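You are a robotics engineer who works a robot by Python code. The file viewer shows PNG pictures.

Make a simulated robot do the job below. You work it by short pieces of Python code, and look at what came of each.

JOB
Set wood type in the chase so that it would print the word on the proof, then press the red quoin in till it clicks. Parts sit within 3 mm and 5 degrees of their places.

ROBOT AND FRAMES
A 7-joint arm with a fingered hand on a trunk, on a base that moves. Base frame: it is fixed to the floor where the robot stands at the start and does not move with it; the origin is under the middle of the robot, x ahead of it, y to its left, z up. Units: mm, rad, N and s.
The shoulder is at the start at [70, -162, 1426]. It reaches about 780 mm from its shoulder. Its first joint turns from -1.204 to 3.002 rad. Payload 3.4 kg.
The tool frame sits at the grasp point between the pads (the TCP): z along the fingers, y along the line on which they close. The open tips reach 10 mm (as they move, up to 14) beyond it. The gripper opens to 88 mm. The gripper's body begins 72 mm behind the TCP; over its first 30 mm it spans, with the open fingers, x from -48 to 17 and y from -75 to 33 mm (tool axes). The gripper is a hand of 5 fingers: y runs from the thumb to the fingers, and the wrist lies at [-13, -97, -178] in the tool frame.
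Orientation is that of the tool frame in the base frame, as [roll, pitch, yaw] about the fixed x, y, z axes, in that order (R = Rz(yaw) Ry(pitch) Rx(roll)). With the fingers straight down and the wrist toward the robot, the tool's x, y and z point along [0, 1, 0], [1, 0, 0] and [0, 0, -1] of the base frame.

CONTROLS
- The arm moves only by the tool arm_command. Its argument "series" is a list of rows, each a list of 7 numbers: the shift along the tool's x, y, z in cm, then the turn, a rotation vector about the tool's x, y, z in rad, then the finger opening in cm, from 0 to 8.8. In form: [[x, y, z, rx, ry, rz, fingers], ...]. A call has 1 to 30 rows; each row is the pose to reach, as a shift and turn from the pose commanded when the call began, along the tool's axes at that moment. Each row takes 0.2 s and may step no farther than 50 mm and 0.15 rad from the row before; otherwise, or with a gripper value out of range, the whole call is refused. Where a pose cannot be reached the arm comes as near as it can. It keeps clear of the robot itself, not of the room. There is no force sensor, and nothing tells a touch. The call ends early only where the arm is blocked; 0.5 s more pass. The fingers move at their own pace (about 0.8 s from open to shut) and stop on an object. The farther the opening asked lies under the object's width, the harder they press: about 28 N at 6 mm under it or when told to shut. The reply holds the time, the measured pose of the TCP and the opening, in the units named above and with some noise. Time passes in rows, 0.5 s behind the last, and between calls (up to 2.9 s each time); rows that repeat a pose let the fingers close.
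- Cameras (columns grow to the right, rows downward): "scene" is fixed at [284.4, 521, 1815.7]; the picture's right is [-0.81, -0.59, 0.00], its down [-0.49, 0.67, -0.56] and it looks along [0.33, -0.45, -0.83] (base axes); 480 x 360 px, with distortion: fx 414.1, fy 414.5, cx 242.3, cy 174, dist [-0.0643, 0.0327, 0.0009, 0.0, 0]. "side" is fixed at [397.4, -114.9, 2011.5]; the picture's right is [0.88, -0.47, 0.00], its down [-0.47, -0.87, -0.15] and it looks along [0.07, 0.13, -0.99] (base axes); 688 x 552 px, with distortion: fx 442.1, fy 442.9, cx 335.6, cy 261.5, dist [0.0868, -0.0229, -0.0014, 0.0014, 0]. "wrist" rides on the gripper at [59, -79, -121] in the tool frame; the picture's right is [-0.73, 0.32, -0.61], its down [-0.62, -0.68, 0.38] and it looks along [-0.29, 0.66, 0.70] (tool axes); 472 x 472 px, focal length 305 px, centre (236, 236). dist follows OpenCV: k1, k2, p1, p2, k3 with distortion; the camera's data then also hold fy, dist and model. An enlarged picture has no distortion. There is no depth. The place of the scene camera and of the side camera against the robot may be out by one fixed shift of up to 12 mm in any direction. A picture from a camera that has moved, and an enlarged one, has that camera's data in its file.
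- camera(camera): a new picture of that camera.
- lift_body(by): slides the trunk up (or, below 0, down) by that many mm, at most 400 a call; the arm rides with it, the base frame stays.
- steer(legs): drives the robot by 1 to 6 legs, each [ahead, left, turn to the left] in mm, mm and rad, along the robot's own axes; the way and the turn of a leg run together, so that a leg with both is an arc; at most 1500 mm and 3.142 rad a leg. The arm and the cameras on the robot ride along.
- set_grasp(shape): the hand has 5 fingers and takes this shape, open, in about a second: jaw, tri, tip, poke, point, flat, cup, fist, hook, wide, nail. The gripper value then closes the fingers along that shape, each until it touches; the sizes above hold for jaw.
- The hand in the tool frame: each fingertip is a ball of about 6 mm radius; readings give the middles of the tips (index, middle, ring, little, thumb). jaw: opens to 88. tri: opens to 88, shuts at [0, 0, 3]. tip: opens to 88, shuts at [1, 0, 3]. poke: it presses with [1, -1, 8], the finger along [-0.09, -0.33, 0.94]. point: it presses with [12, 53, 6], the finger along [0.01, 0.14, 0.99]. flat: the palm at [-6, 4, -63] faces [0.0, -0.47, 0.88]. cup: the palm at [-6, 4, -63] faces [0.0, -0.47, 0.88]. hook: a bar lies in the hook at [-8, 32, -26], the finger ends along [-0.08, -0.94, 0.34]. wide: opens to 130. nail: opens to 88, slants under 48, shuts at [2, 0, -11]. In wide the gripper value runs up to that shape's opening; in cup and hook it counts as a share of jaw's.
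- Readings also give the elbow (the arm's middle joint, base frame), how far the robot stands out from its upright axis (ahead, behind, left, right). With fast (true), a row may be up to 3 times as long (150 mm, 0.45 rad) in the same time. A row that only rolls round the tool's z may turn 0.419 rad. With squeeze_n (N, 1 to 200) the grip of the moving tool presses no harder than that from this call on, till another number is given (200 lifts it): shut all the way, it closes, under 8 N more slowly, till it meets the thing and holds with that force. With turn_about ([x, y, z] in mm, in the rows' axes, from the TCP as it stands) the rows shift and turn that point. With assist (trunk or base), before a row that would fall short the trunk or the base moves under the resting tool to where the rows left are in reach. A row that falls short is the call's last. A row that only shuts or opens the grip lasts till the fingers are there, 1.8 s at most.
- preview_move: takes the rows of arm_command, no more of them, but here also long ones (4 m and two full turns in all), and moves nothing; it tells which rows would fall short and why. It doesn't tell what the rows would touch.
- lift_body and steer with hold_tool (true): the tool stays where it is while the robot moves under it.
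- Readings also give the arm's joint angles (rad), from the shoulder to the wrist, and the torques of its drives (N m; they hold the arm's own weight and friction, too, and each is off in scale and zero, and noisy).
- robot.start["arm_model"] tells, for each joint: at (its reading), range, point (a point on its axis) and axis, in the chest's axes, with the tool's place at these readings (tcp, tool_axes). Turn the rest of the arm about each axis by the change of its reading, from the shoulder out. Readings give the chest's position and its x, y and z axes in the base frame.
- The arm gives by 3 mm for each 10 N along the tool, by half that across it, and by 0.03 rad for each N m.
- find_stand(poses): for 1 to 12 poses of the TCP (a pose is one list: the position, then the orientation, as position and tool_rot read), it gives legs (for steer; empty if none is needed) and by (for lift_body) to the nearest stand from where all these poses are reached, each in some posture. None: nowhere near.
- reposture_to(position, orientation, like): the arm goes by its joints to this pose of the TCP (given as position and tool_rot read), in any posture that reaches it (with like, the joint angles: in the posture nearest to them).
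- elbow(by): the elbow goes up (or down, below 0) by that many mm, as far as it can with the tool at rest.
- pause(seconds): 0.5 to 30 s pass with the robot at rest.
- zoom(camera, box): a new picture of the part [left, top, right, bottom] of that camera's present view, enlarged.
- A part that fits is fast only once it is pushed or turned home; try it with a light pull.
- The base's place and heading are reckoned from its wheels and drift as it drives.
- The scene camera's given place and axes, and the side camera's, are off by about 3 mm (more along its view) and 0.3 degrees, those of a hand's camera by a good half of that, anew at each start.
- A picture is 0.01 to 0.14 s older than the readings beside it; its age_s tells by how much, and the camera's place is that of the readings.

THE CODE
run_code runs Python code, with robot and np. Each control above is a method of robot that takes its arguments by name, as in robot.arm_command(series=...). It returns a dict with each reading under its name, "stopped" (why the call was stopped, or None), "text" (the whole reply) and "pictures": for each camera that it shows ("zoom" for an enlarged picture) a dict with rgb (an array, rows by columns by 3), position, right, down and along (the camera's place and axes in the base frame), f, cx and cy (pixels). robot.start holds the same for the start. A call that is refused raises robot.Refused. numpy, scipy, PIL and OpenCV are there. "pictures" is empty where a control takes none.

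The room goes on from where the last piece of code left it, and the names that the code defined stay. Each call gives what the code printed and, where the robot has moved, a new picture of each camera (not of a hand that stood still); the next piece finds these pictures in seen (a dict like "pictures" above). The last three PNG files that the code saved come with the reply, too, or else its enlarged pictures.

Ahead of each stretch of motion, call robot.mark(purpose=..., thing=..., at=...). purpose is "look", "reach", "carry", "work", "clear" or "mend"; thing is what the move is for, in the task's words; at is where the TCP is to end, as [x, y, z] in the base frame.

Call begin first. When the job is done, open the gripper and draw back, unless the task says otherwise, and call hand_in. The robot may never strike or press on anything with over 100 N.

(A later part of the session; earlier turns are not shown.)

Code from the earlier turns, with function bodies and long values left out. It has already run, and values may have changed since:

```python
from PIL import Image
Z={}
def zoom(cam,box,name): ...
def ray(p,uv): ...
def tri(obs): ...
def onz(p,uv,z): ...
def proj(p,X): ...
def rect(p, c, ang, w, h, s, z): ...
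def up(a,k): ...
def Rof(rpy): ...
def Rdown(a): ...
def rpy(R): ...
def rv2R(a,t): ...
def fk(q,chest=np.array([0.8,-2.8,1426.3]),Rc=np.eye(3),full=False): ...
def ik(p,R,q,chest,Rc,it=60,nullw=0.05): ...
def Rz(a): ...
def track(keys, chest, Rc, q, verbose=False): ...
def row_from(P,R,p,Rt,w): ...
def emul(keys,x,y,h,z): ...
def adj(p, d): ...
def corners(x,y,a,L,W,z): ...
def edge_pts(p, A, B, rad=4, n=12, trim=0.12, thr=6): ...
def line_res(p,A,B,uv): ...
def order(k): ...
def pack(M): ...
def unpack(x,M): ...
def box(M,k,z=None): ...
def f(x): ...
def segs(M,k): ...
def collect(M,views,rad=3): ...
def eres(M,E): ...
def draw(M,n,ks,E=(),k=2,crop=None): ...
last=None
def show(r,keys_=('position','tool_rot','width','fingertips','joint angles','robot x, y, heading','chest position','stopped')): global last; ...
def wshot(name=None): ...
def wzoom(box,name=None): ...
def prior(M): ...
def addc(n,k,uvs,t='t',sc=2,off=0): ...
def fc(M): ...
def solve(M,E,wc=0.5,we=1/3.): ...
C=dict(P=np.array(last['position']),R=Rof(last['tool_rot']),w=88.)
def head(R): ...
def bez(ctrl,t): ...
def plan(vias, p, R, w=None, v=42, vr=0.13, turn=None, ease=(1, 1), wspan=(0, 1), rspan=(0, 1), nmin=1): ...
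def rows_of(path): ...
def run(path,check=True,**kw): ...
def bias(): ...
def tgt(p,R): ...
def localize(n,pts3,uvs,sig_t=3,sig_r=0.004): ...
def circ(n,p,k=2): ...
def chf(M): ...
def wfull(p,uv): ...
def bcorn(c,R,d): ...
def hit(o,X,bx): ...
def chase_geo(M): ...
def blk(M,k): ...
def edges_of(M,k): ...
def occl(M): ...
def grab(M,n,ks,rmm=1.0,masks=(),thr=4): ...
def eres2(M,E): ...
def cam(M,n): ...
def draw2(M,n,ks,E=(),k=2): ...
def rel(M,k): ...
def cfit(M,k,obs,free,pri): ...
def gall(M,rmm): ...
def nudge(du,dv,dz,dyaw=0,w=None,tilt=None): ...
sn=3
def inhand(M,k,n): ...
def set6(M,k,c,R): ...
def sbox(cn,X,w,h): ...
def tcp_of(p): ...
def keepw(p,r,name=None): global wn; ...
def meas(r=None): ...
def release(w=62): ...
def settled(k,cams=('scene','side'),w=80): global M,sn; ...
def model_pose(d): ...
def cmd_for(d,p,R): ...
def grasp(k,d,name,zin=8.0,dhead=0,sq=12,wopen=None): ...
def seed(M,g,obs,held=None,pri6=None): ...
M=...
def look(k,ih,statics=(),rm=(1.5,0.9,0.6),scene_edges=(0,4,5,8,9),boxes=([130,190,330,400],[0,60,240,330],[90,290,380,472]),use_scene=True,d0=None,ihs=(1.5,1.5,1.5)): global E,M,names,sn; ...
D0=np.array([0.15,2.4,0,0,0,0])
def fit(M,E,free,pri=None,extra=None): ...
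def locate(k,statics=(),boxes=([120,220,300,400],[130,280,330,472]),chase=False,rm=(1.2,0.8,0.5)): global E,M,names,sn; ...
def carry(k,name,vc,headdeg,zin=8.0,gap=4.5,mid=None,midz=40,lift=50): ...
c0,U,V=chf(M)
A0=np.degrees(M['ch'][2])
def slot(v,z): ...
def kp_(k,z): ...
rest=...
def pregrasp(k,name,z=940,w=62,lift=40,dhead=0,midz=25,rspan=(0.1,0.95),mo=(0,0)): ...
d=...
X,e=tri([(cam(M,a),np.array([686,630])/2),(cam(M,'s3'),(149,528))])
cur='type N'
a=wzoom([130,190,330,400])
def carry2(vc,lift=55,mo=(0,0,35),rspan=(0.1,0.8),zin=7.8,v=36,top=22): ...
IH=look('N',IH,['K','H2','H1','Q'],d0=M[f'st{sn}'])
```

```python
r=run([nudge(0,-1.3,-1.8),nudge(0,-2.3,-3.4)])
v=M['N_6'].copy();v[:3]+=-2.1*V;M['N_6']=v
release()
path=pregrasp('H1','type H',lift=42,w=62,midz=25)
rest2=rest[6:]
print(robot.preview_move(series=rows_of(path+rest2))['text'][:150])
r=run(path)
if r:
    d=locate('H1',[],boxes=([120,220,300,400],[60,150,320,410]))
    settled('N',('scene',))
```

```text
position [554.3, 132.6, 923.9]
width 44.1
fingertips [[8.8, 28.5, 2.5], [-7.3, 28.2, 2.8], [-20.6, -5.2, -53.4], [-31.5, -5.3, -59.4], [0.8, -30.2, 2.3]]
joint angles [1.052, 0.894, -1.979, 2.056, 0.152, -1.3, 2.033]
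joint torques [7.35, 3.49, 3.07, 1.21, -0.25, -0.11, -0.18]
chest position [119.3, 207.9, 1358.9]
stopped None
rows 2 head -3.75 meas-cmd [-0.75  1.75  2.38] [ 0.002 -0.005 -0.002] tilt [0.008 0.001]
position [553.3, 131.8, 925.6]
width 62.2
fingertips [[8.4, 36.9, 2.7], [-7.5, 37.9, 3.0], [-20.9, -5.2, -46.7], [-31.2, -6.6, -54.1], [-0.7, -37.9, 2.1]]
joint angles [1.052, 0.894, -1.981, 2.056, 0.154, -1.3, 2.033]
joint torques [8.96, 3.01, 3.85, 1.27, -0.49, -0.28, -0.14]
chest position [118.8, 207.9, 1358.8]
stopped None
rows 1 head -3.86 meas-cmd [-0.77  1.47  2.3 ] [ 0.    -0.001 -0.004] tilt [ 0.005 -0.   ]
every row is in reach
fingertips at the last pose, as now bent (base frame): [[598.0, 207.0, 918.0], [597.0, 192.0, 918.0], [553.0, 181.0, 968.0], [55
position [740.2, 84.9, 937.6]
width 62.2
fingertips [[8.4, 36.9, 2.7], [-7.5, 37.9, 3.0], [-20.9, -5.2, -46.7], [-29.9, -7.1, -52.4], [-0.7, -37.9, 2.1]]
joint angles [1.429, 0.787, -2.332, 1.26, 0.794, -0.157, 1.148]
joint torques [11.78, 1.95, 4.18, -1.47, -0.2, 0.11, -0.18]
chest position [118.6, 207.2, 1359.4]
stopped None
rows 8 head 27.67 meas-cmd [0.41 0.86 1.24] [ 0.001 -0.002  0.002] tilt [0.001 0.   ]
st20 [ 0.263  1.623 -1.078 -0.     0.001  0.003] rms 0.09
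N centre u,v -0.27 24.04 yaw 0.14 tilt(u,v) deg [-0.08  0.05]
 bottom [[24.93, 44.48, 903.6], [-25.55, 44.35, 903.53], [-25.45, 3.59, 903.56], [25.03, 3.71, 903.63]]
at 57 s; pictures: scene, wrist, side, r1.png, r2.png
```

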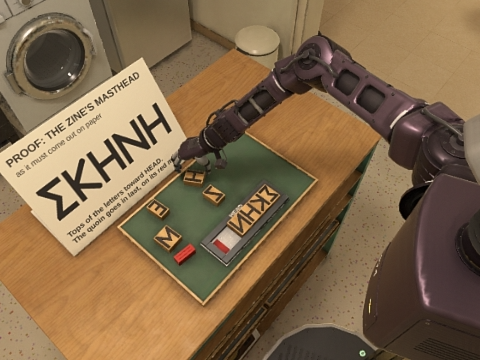

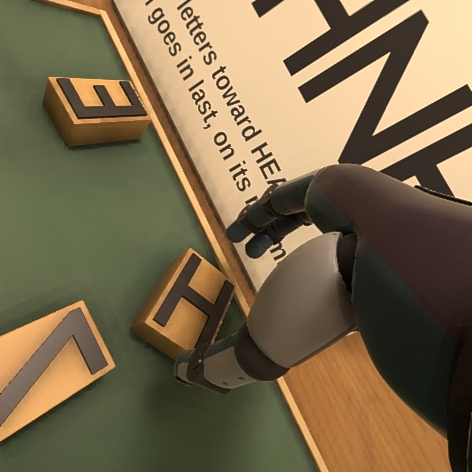

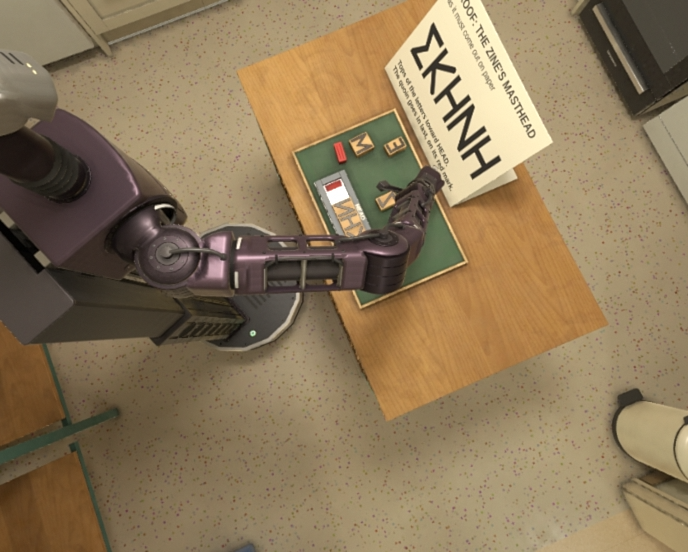

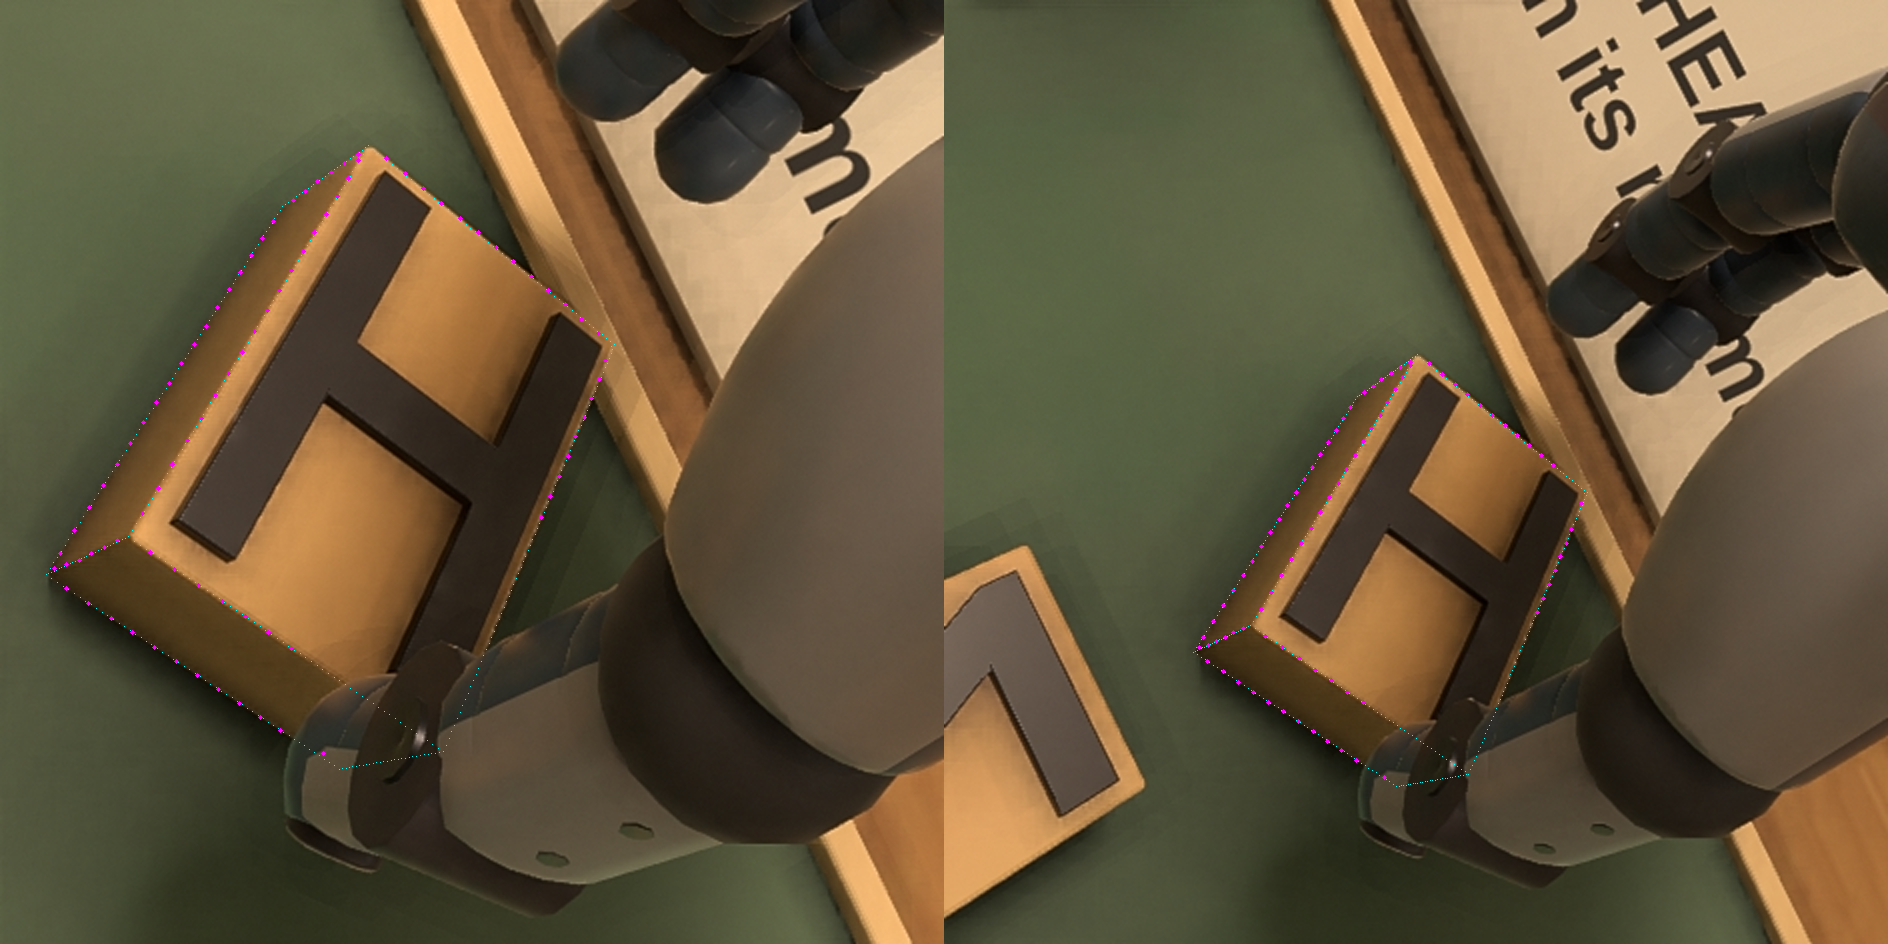

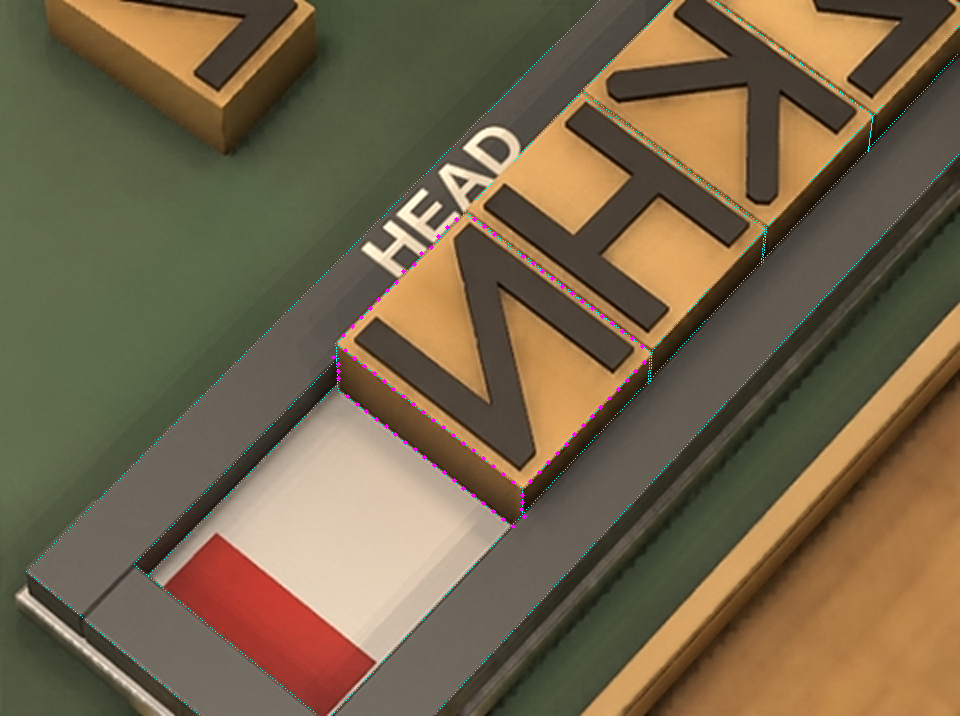

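```python
cur='type H'
IH=grasp('H1',d,cur,zin=7.6)
a=wzoom([130,190,330,400]);Image.fromarray(up(Z[a]['rgb'],2)).save('r3.png')
assert 42<last['width']<50
path=carry2(67.5,lift=48,mo=(0,0,28),rspan=(0.1,0.8),top=20)
tx=robot.preview_move(series=rows_of(path+rest[8:]))['text'];print(tx[:200])
if tx.startswith('every'):
    r=run(path)
    IH=look('H1',IH,['N','H2','Q'],rm=(2.0,1.2,0.8,0.5),d0=np.array([-0.2,2.4,-0.3,0,0.003,0]))
```

```text
position [739.3, 89.2, 913.7]
width 44.9
fingertips [[6.8, 28.4, 3.3], [-7.2, 27.3, 3.2], [-21.3, -6.0, -51.4], [-30.2, -6.8, -55.8], [0.1, -29.2, 2.7]]
joint angles [1.332, 0.759, -2.262, 1.183, 0.761, -0.148, 1.157]
joint torques [12.34, 1.51, 3.58, -1.67, -0.14, 0.26, -0.17]
chest position [118.6, 207.1, 1359.4]
stopped None
rows 5 head 27.16 meas-cmd [1.25 1.67 1.68] [0.001 0.    0.002] tilt [-0.001  0.001]
[[180.0, -85.0, -9.0], [161.0, -76.0, 15.0], [132.0, -62.0, 21.0], [106.0, -50.0, 20.0], [79.0, -37.0, 19.0], [49.0, -23.0, 19.0], [19.0, -9.0, 18.0], [0.0, -0.0, 10.0], [0.0, 0.0, 0.0]]
every row is in reach
fingertips at the last pose, as now bent (base frame): [[589.0, 206.0, 918.0], [588.0, 192.0, 918.0], [553.0, 181.0, 972.0], [551.0, 172.0, 977.0], [531.0, 204.0, 918.0]]
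position [559.3, 173.0, 935.9]
width 44.8
fingertips [[8.2, 28.3, 2.9], [-7.5, 27.9, 2.7], [-20.4, -4.4, -55.7], [-31.8, -5.2, -58.5], [0.1, -29.2, 2.7]]
joint angles [1.061, 0.78, -1.915, 2.035, 0.248, -1.391, 2.016]
joint torques [9.83, 1.98, 4.19, 1.19, -0.5, -0.24, -0.21]
chest position [120.3, 207.3, 1360.3]
stopped None
rows 9 head -4.52 meas-cmd [0.84 1.46 0.06] [0.002 0.005 0.001] tilt [-0.005  0.   ]
st22 [-0.094  1.623  0.451  0.005  0.002  0.004]
H1 centre u,v -1.14 65.61 yaw -0.14 tilt(u,v) deg [ 1.34 -3.06]
 bottom [[23.92, 85.03, 915.92], [-26.54, 85.15, 917.11], [-26.68, 47.3, 915.09], [23.78, 47.18, 913.9]]
 in hand [-0.9  -0.5   9.85] rms 0.2 edges [('w', 0, 18), ('w', 1, 3), ('w', 4, 14), ('w', 5, 4), ('w', 8, 3), ('w', 9, 4), ('c', 0, 18), ('c', 4, 14), ('c', 5, 7), ('c', 8, 6), ('c', 9, 5)]
at 62 s; pictures: scene, wrist, side, r3.png, r1.png
```

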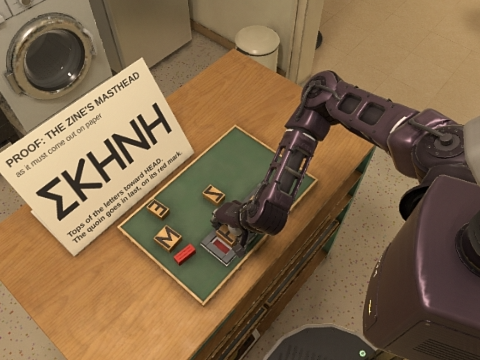

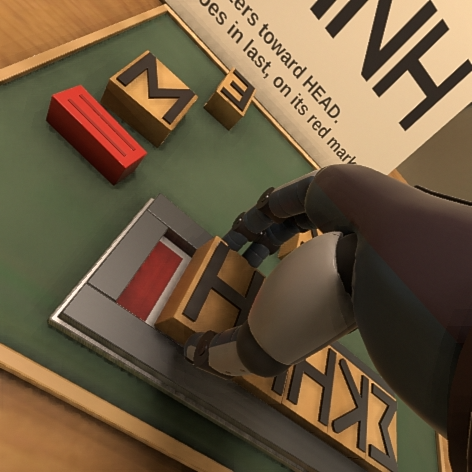

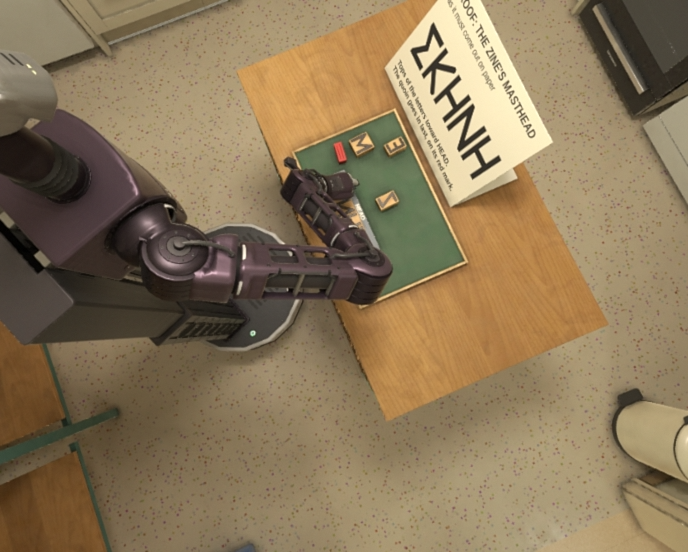

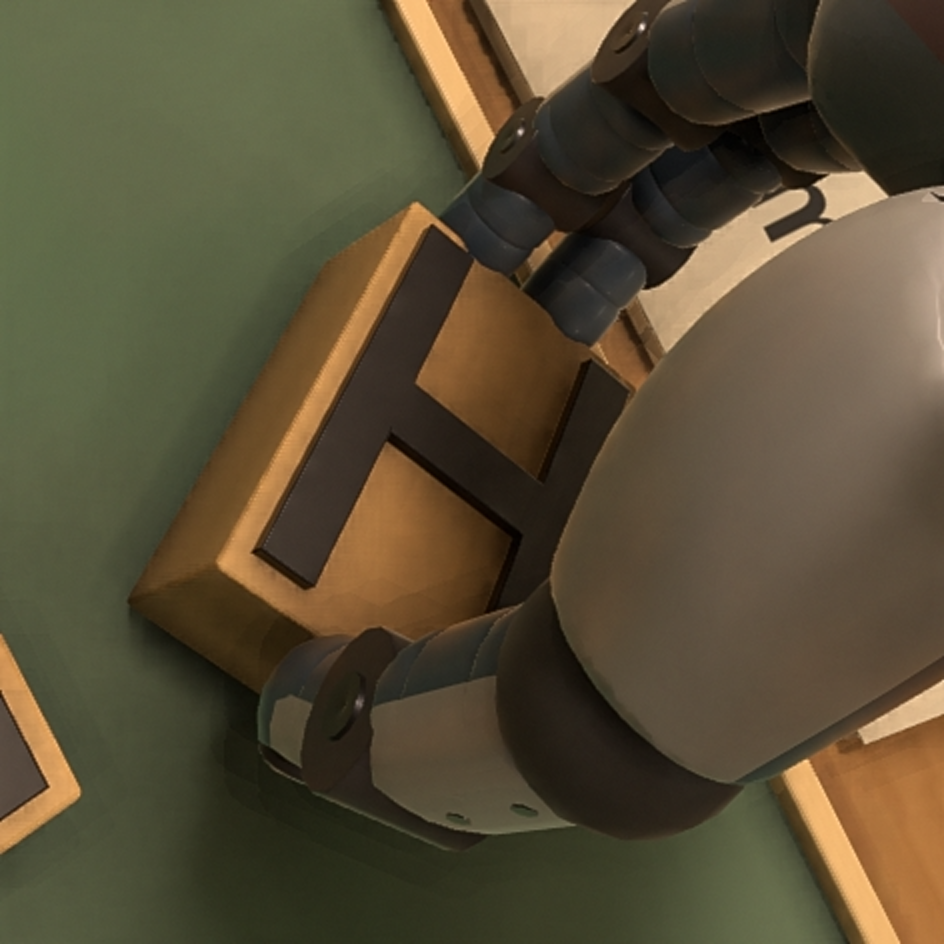

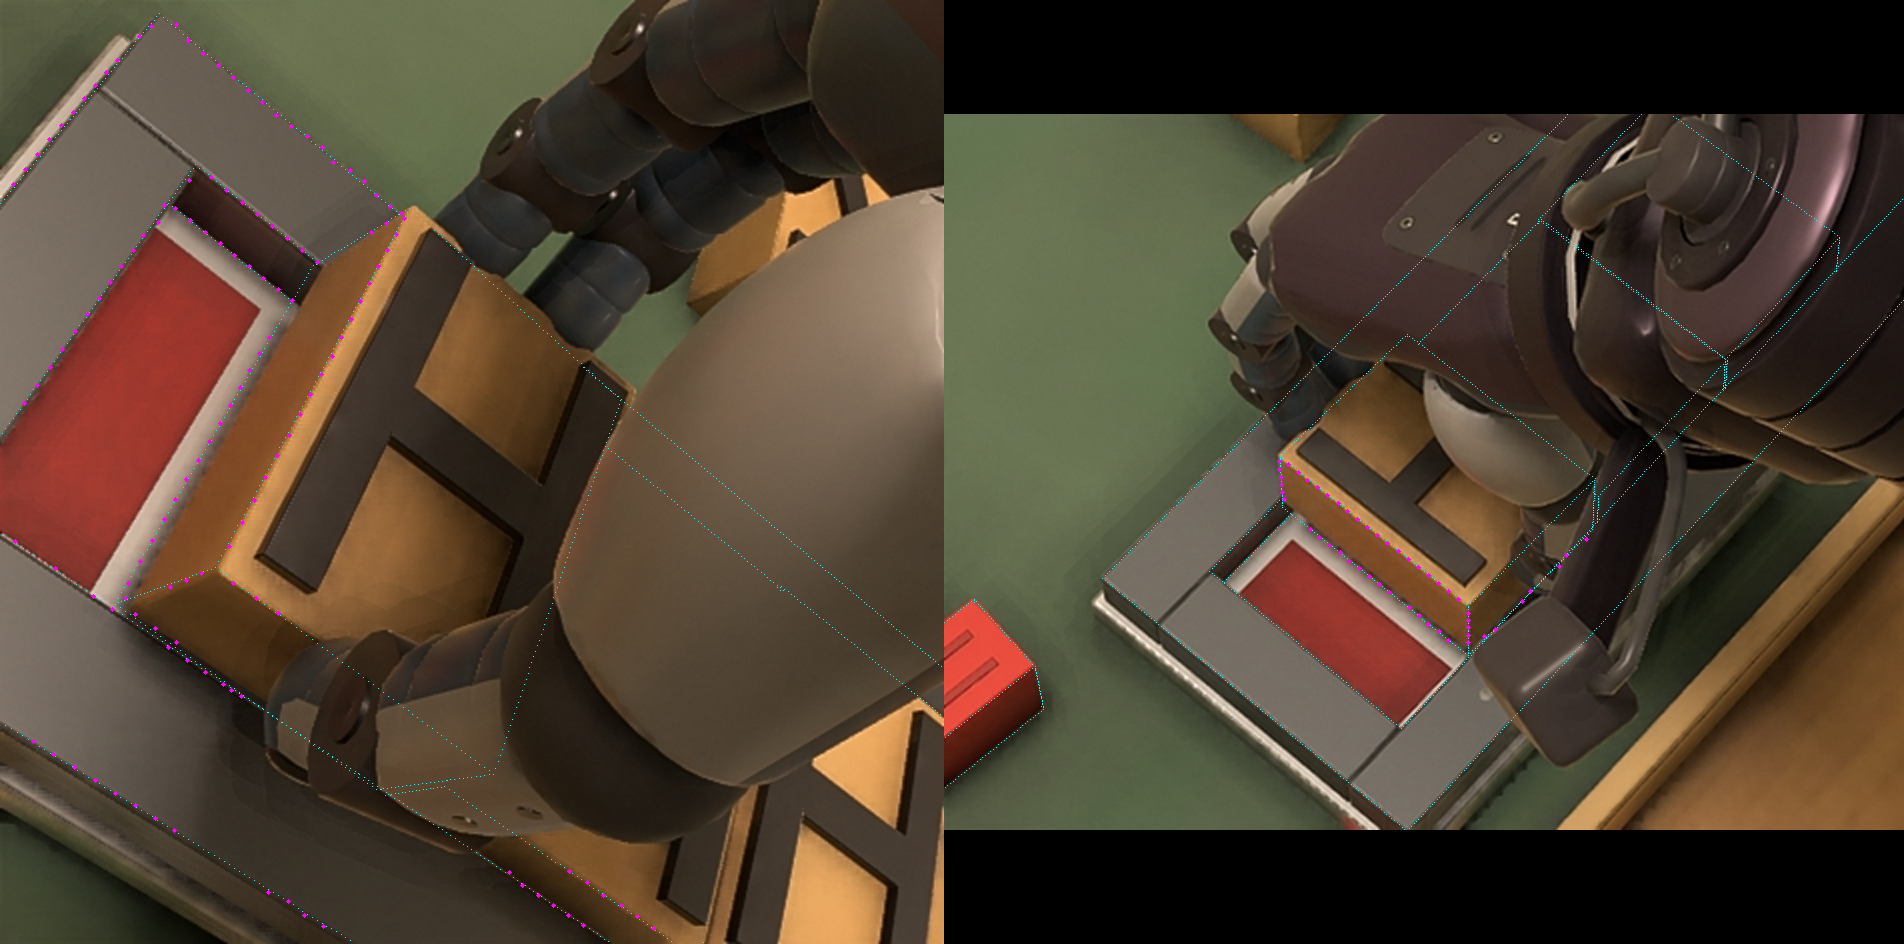

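```python
g=f'st{sn}';n0=names[0];cn=f'c_{sn}'
P,R=model_pose(M[g]);set6(M,'H1',P+R@np.array([-0.5,0,8.0]),R@np.array([[0,1,0],[1,0,0],[0,0,-1.]]));pri6=M['H1_6'].copy()
def cornfit(k,obs,pri6,E=[]):
    def ex(Mx):
        Cn=bcorn(*blk(Mx,k));return np.concatenate([(proj(cam(Mx,n),Cn[i])[0]-np.array(uv)/2)/0.7 for n,i,uv in obs])
    Mn=fit(M,E,[k+'_6'],{k+'_6':(pri6,np.array([2,2,2,.02,.02,.03]))},ex)[0];print(ex(Mn).round(1));return Mn
obs=[(n0,0,(413,205)),(n0,1,(219,569)),(n0,3,(637,389)),(n0,4,(323,264)),(n0,5,(128,604)),(cn,0,(1280-944,455-114)),(cn,1,(1468-944,603-114))]
M=cornfit('H1',obs,pri6);rel(M,'H1')
E=grab(M,n0,['H1'],0.4)+[e for e in grab(M,cn,['H1'],0.5) if e[2] in(0,4,5,8,9)]
M=cornfit('H1',obs,pri6,E);rel(M,'H1');IH=inhand(M,'H1',n0);print(IH[0])
ks=['chase','H1','N']
Image.fromarray(np.hstack([draw2(M,n0,ks,E),np.pad(draw2(M,cn,ks,E),((114,114),(0,0),(0,0)))])).save('r1.png')
```

```text
[ 0.3 -0.9 -0.1 -0.6 -0.9  0.5  0.5  0.   0.2  1.2 -1.1 -0.8  0.7  1. ]
H1 centre u,v -0.34 64.89 yaw 0.48 tilt(u,v) deg [ 0.07 -0.34]
 bottom [[24.73, 84.11, 916.59], [-25.74, 83.69, 916.65], [-25.43, 45.79, 916.42], [25.04, 46.21, 916.36]]
[-0.2 -0.6 -1.  -1.1 -0.9  0.4  0.7  0.6  0.2  1.1 -1.3 -0.7  0.3  1.3]
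H1 centre u,v -0.24 64.83 yaw 0.38 tilt(u,v) deg [0.05 0.  ]
 bottom [[24.86, 83.95, 916.29], [-25.61, 83.61, 916.33], [-25.36, 45.71, 916.33], [25.12, 46.05, 916.29]]
[-1.68   0.397  9.02 ]
at 62 s; pictures: r1.png
```

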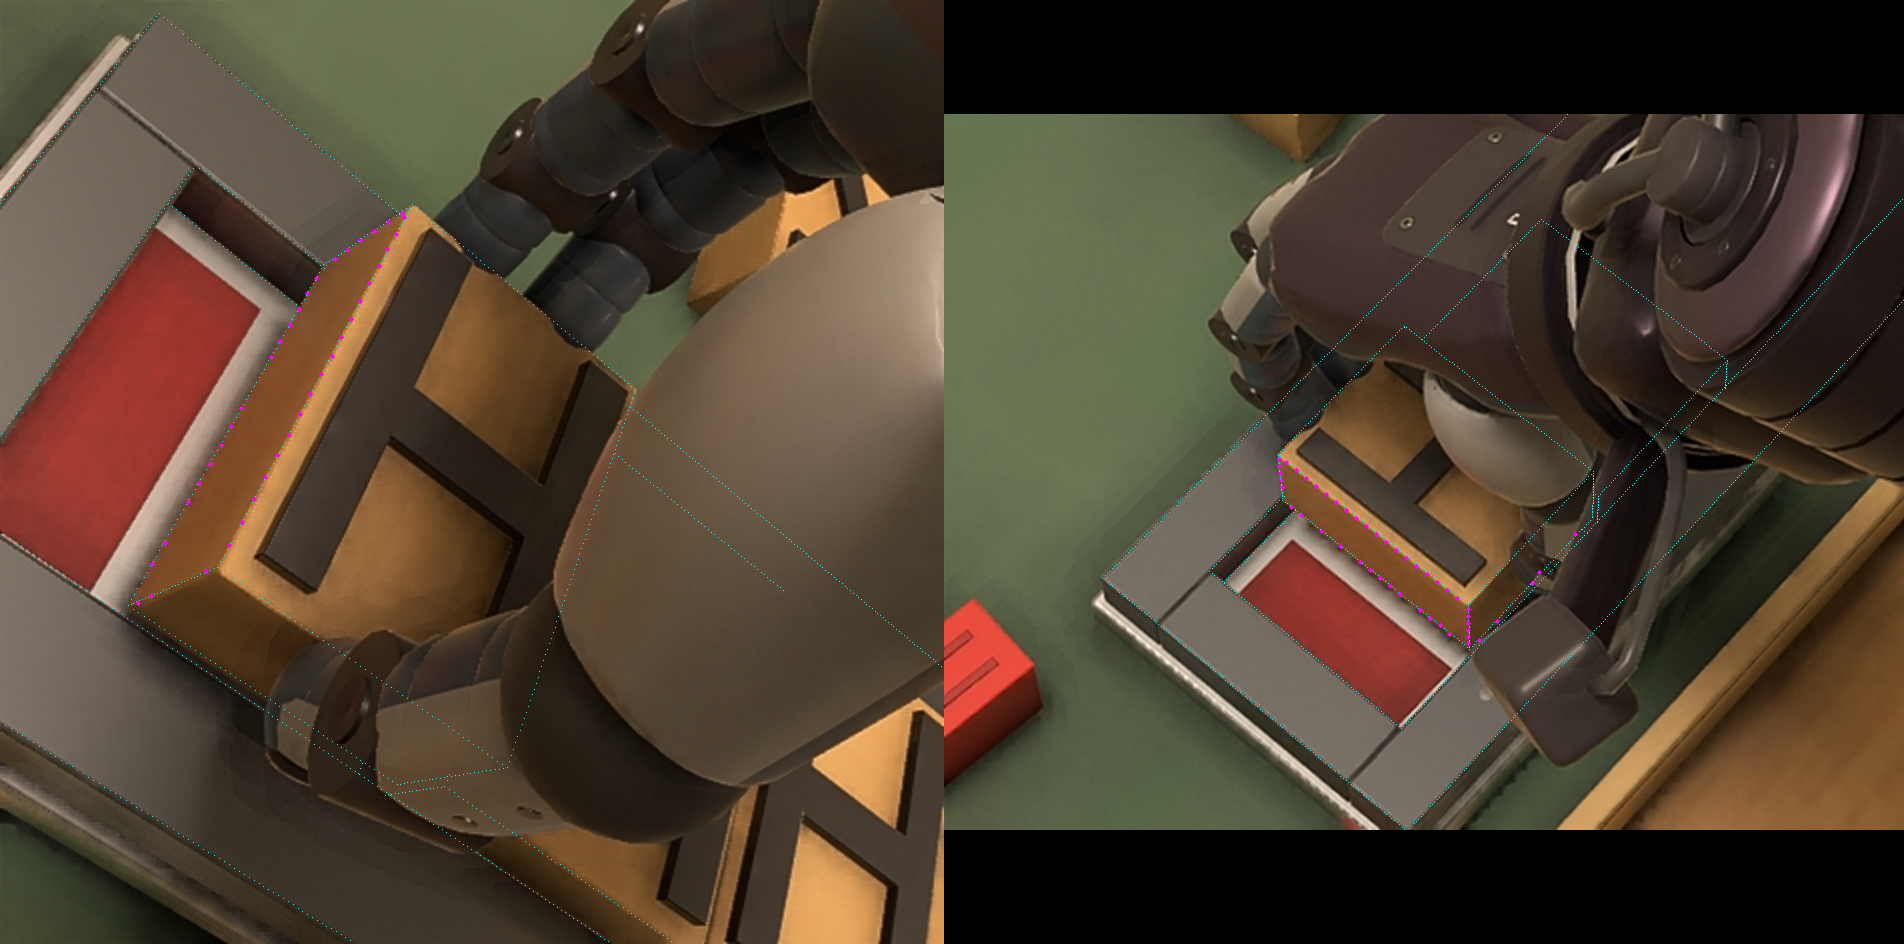

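```python
r=run([nudge(0.25,0,-2.5,-0.3),nudge(0.25,0,-6,-0.3)])
IH=look('H1',IH,['N','H2','Q'],rm=(1.0,0.6,0.4),d0=M[f'st{sn}'],ihs=(.5,.5,.5))
```

```text
position [557.2, 174.3, 930.8]
width 44.8
fingertips [[8.2, 28.3, 2.9], [-7.5, 27.9, 2.7], [-20.4, -4.4, -55.7], [-31.8, -5.2, -58.5], [0.1, -29.2, 2.7]]
joint angles [1.049, 0.77, -1.915, 2.016, 0.239, -1.396, 2.023]
joint torques [9.19, 2.55, 4.1, 1.5, -0.58, -0.16, -0.2]
chest position [120.3, 207.3, 1360.4]
stopped None
rows 2 head -5.0 meas-cmd [0.63 0.51 2.99] [-0.002  0.001 -0.003] tilt [-0.001 -0.003]
st23 [ 0.793  2.567 -1.44   0.005  0.002  0.004]
H1 centre u,v 0.55 64.75 yaw 0.2 tilt(u,v) deg [-0.25  0.08]
 bottom [[25.76, 83.77, 911.2], [-24.71, 83.6, 910.98], [-24.58, 45.7, 911.04], [25.89, 45.87, 911.26]]
 in hand [-1.77  0.24  9.26] rms 0.19 edges [('w', 0, 18), ('w', 1, 3), ('w', 4, 14), ('w', 5, 5), ('w', 8, 6), ('w', 9, 6), ('c', 4, 3), ('c', 5, 8), ('c', 8, 5)]
at 63 s; pictures: scene, wrist, side, r1.png
```

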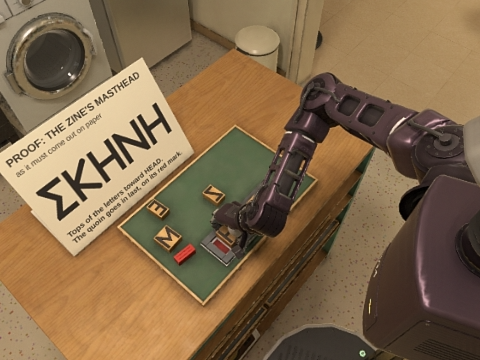

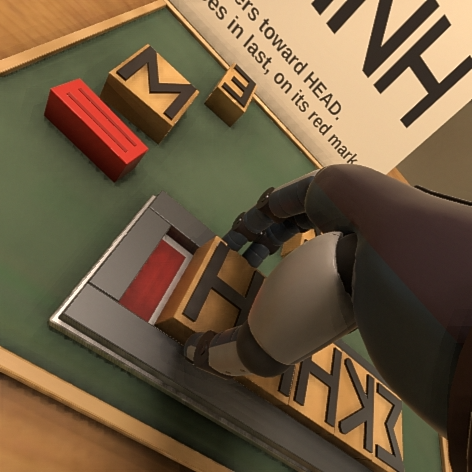

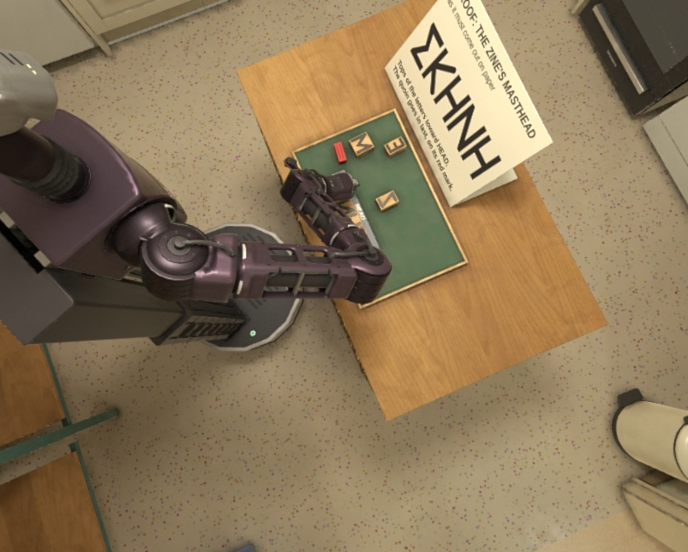

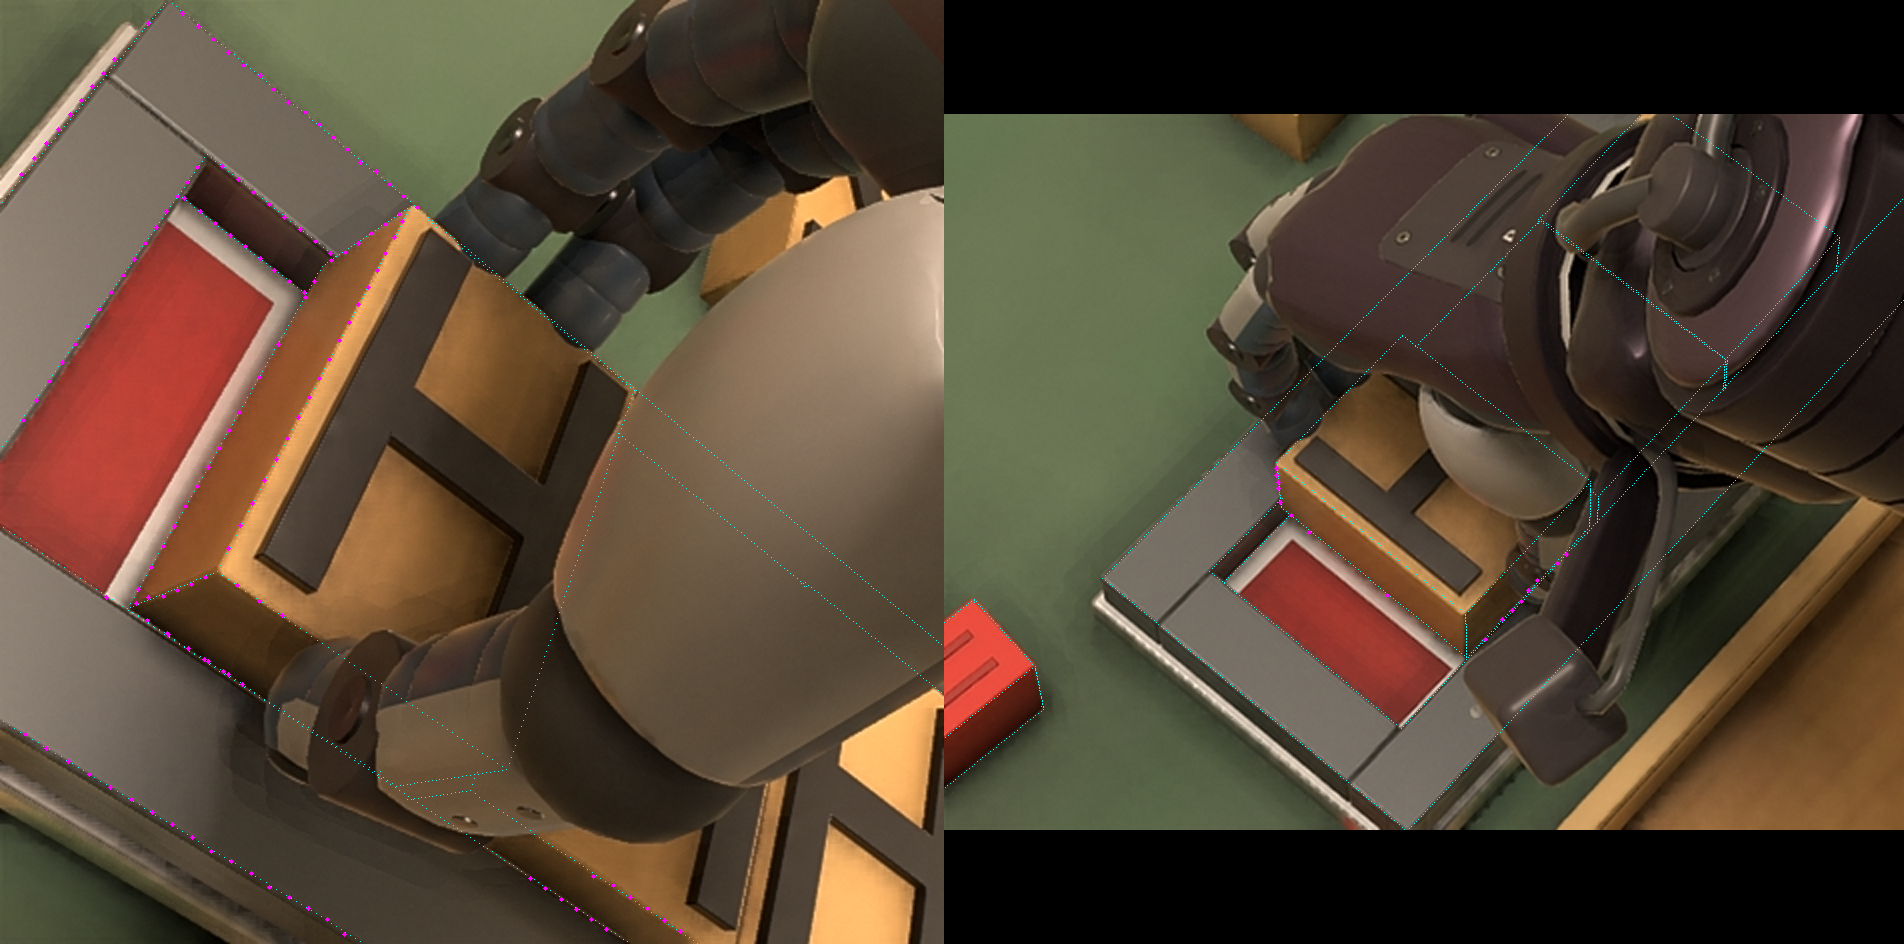

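```python
r=run([nudge(-0.4,-0.5,-3.2,-0.1),nudge(-0.4,-0.9,-6.2,-0.1)])
v=M['H1_6'].copy();v[:3]+=-0.9*V;M['H1_6']=v
release(60)
path=pregrasp('Q','red quoin',lift=42,w=58,midz=22,z=936)
print([(q[0].round().tolist(),round(head(q[1]))) for q in path])
rest3=[(kp_('Q',914),Rdown(78.4),58),(kp_('Q',945),Rdown(72),58),(slot(94,950),Rdown(A0),60),(slot(94,937),Rdown(A0),60),(slot(94,920),Rdown(A0),60)]
tx=robot.preview_move(series=rows_of(path+rest3))['text'];print(tx[:200])
if tx.startswith('every'):
    r=run(path)
    d=locate('Q',[],boxes=([120,220,300,400],[0,200,272,472]),chase=True)
    settled('H1',('scene',))
```

```text
position [557.1, 172.3, 925.7]
width 44.5
fingertips [[8.2, 28.3, 2.9], [-7.5, 28.8, 3.2], [-20.4, -4.4, -55.7], [-31.2, -4.1, -60.1], [0.1, -29.2, 2.7]]
joint angles [1.033, 0.764, -1.916, 2.0, 0.225, -1.386, 2.028]
joint torques [7.63, 1.91, 3.21, 2.31, -0.2, -0.2, -0.16]
chest position [120.6, 207.3, 1360.4]
stopped None
rows 2 head -4.96 meas-cmd [0.74 1.83 0.83] [-0.006 -0.001  0.   ] tilt [ 0.001 -0.007]
position [556.5, 172.7, 923.4]
width 60.6
fingertips [[8.0, 36.2, 2.4], [-7.2, 35.8, 2.9], [-20.8, -6.3, -47.5], [-30.0, -6.7, -52.6], [0.1, -37.2, 3.6]]
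joint angles [1.031, 0.764, -1.916, 2.0, 0.223, -1.388, 2.03]
joint torques [9.37, 2.2, 3.89, 1.52, -0.52, -0.19, -0.18]
chest position [120.2, 207.3, 1360.3]
stopped None
rows 1 head -5.05 meas-cmd [0.15 2.07 1.08] [-0.004  0.002 -0.002] tilt [-0.002 -0.005]
[([558.0, 173.0, 937.0], -5), ([561.0, 178.0, 950.0], 2), ([566.0, 186.0, 956.0], 9), ([571.0, 194.0, 957.0], 16), ([576.0, 202.0, 956.0], 23), ([580.0, 209.0, 955.0], 30), ([584.0, 215.0, 954.0], 37), ([588.0, 222.0, 953.0], 44), ([593.0, 229.0, 952.0], 51), ([597.0, 237.0, 950.0], 58), ([602.0, 245.0, 949.0], 65), ([608.0, 254.0, 946.0], 72), ([613.0, 263.0, 942.0], 78), ([616.0, 267.0, 935.0], 79)]
every row is in reach
fingertips at the last pose, as now bent (base frame): [[597.0, 207.0, 918.0], [596.0, 192.0, 918.0], [553.0, 181.0, 968.0], [551.0, 172.0, 974.0], [524.0, 204.0, 918.0]]
position [614.5, 270.1, 936.0]
width 59.0
fingertips [[8.0, 36.2, 2.4], [-7.2, 35.8, 2.9], [-20.8, -6.3, -47.5], [-30.3, -6.7, -52.1], [0.1, -36.0, 2.8]]
joint angles [1.529, 0.461, -2.503, 1.48, 0.508, 0.061, 1.052]
joint torques [12.69, 0.96, 3.97, -0.63, -0.11, 0.17, -0.18]
chest position [120.8, 207.7, 1360.4]
stopped None
rows 14 head 78.66 meas-cmd [-1.8   1.86  1.02] [0.001 0.001 0.003] tilt [0.001 0.005]
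st24 [ 1.469  2.476 -0.866  0.003 -0.003 -0.001] rms 0.24
H1 centre u,v -0.21 64.42 yaw 0.02 tilt(u,v) deg [-0.03  0.05]
 bottom [[25.02, 83.38, 903.52], [-25.45, 83.36, 903.5], [-25.44, 45.45, 903.53], [25.04, 45.47, 903.56]]
at 69 s; pictures: scene, wrist, side, r1.png, r2.png
```

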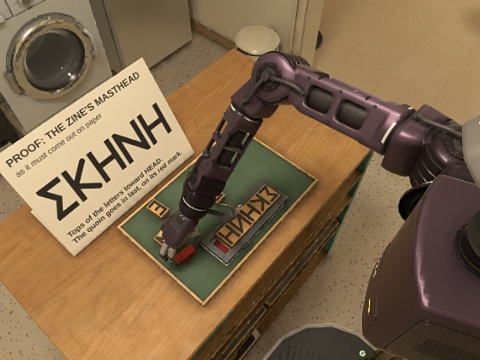

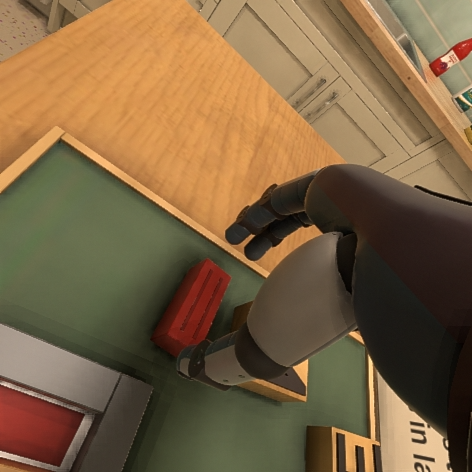

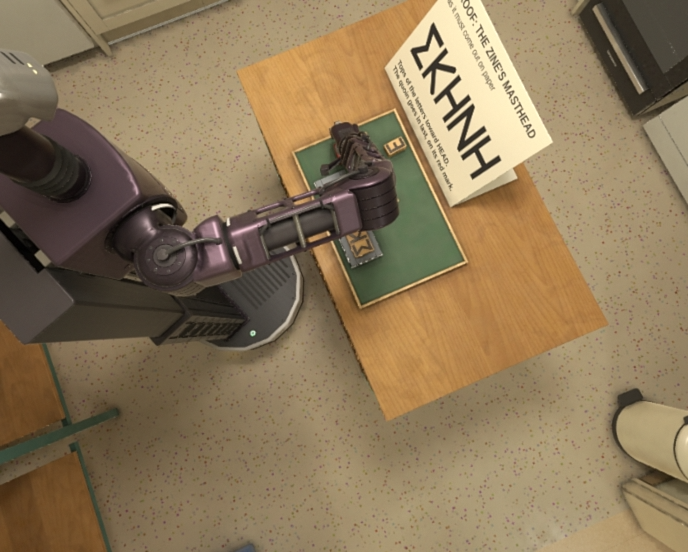

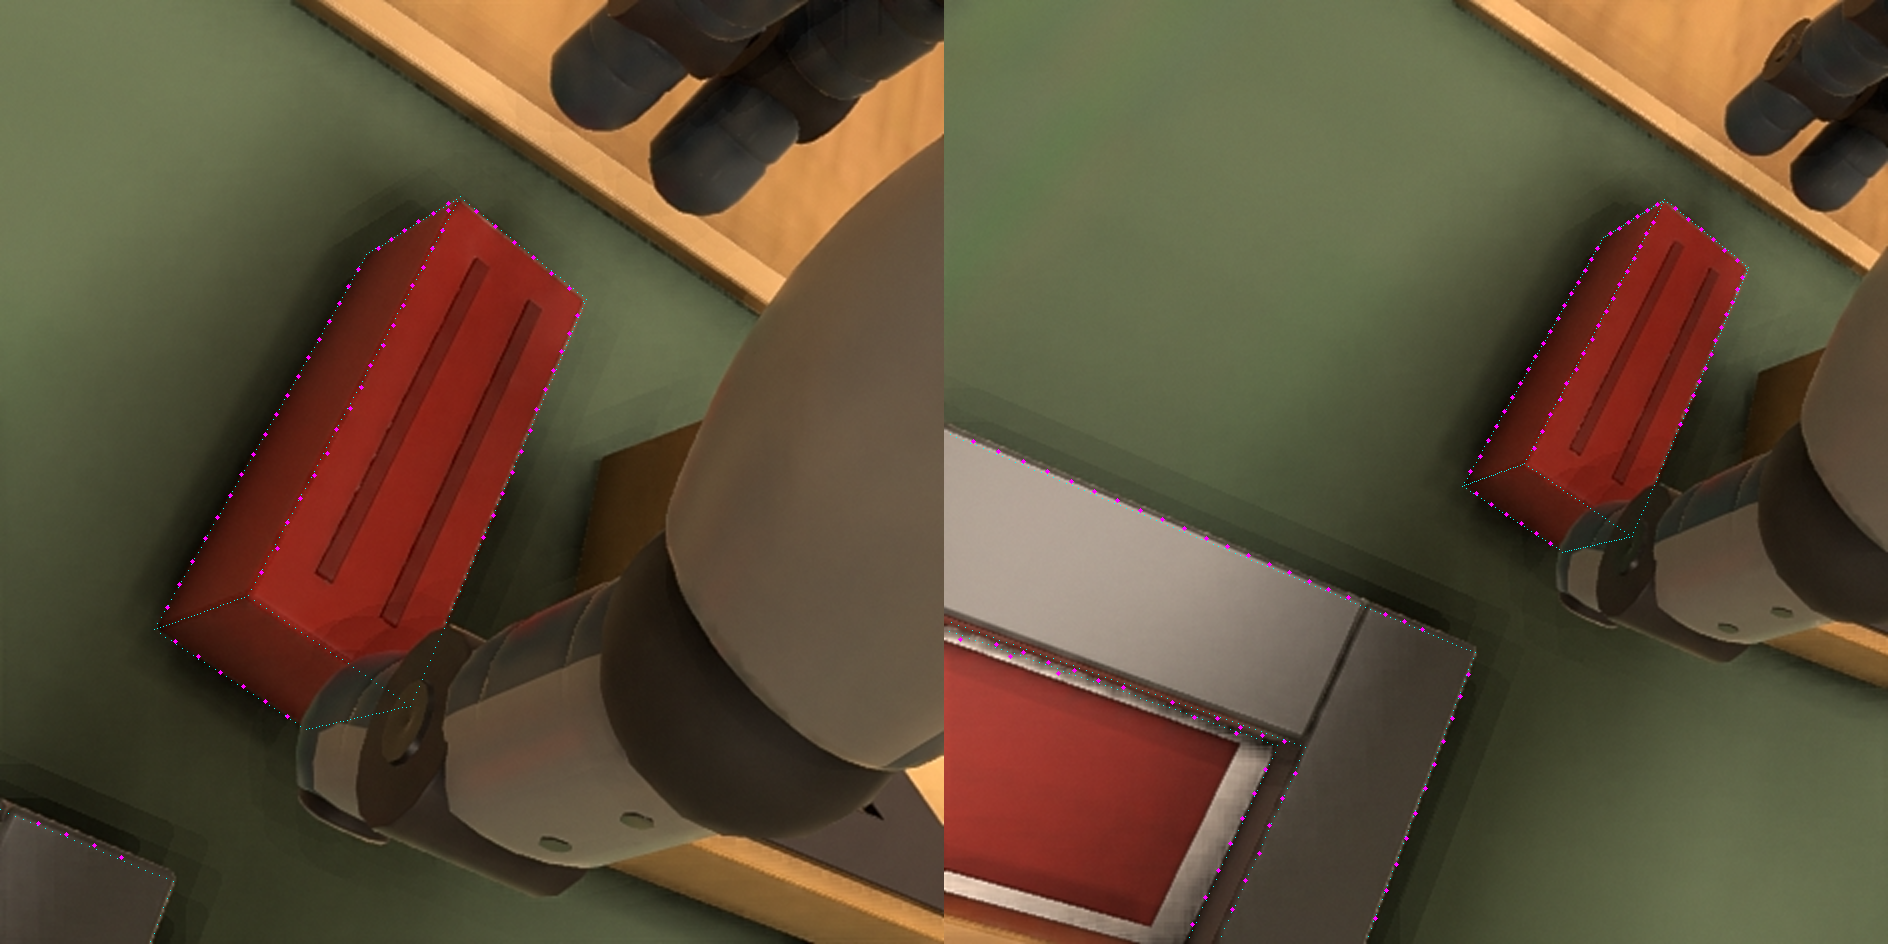

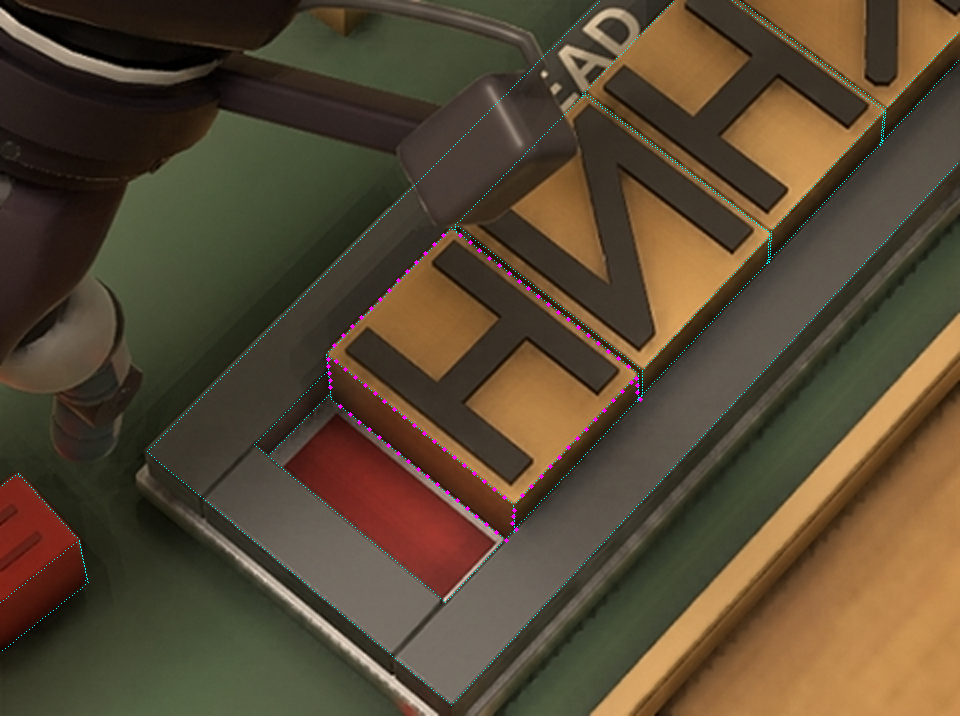

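```python
cur='red quoin'
c,Rb,_=blk(M,'Q');R=Rdown(np.degrees(M['Q'][2]));goal=c+[0,0,7.4]-0.6*R[:,0]
robot.mark(purpose='reach',thing=cur,at=list(goal-D0[:3]))
p,Rc=cmd_for(d,goal,R);r=run(plan([p+[0,0,12]],p,Rc,None,v=14))
d=locate('Q',[],boxes=([130,190,330,400],[0,200,272,472]),chase=True)
print(inhand(M,'Q',names[0]))
```

```text
position [616.3, 268.7, 914.6]
width 59.0
fingertips [[8.0, 36.2, 2.4], [-7.2, 35.8, 2.9], [-20.8, -6.3, -47.5], [-30.3, -6.7, -52.1], [0.1, -36.0, 2.8]]
joint angles [1.464, 0.436, -2.491, 1.401, 0.506, 0.075, 1.049]
joint torques [12.72, 0.69, 3.82, -1.01, -0.09, 0.23, -0.18]
chest position [120.8, 207.7, 1360.4]
stopped None
rows 4 head 78.19 meas-cmd [-0.22  1.94  1.47] [-0.001  0.003 -0.003] tilt [-0.005 -0.005]
st26 [ 0.253  2.002 -0.9    0.004 -0.002 -0.002] rms 0.19
(array([1.023, 0.317, 7.813]), array([[ 0.006,  1.   ,  0.002],
       [ 1.   , -0.006, -0.002],
       [-0.002,  0.002, -1.   ]]))
at 70 s; pictures: scene, wrist, side, r1.png
```

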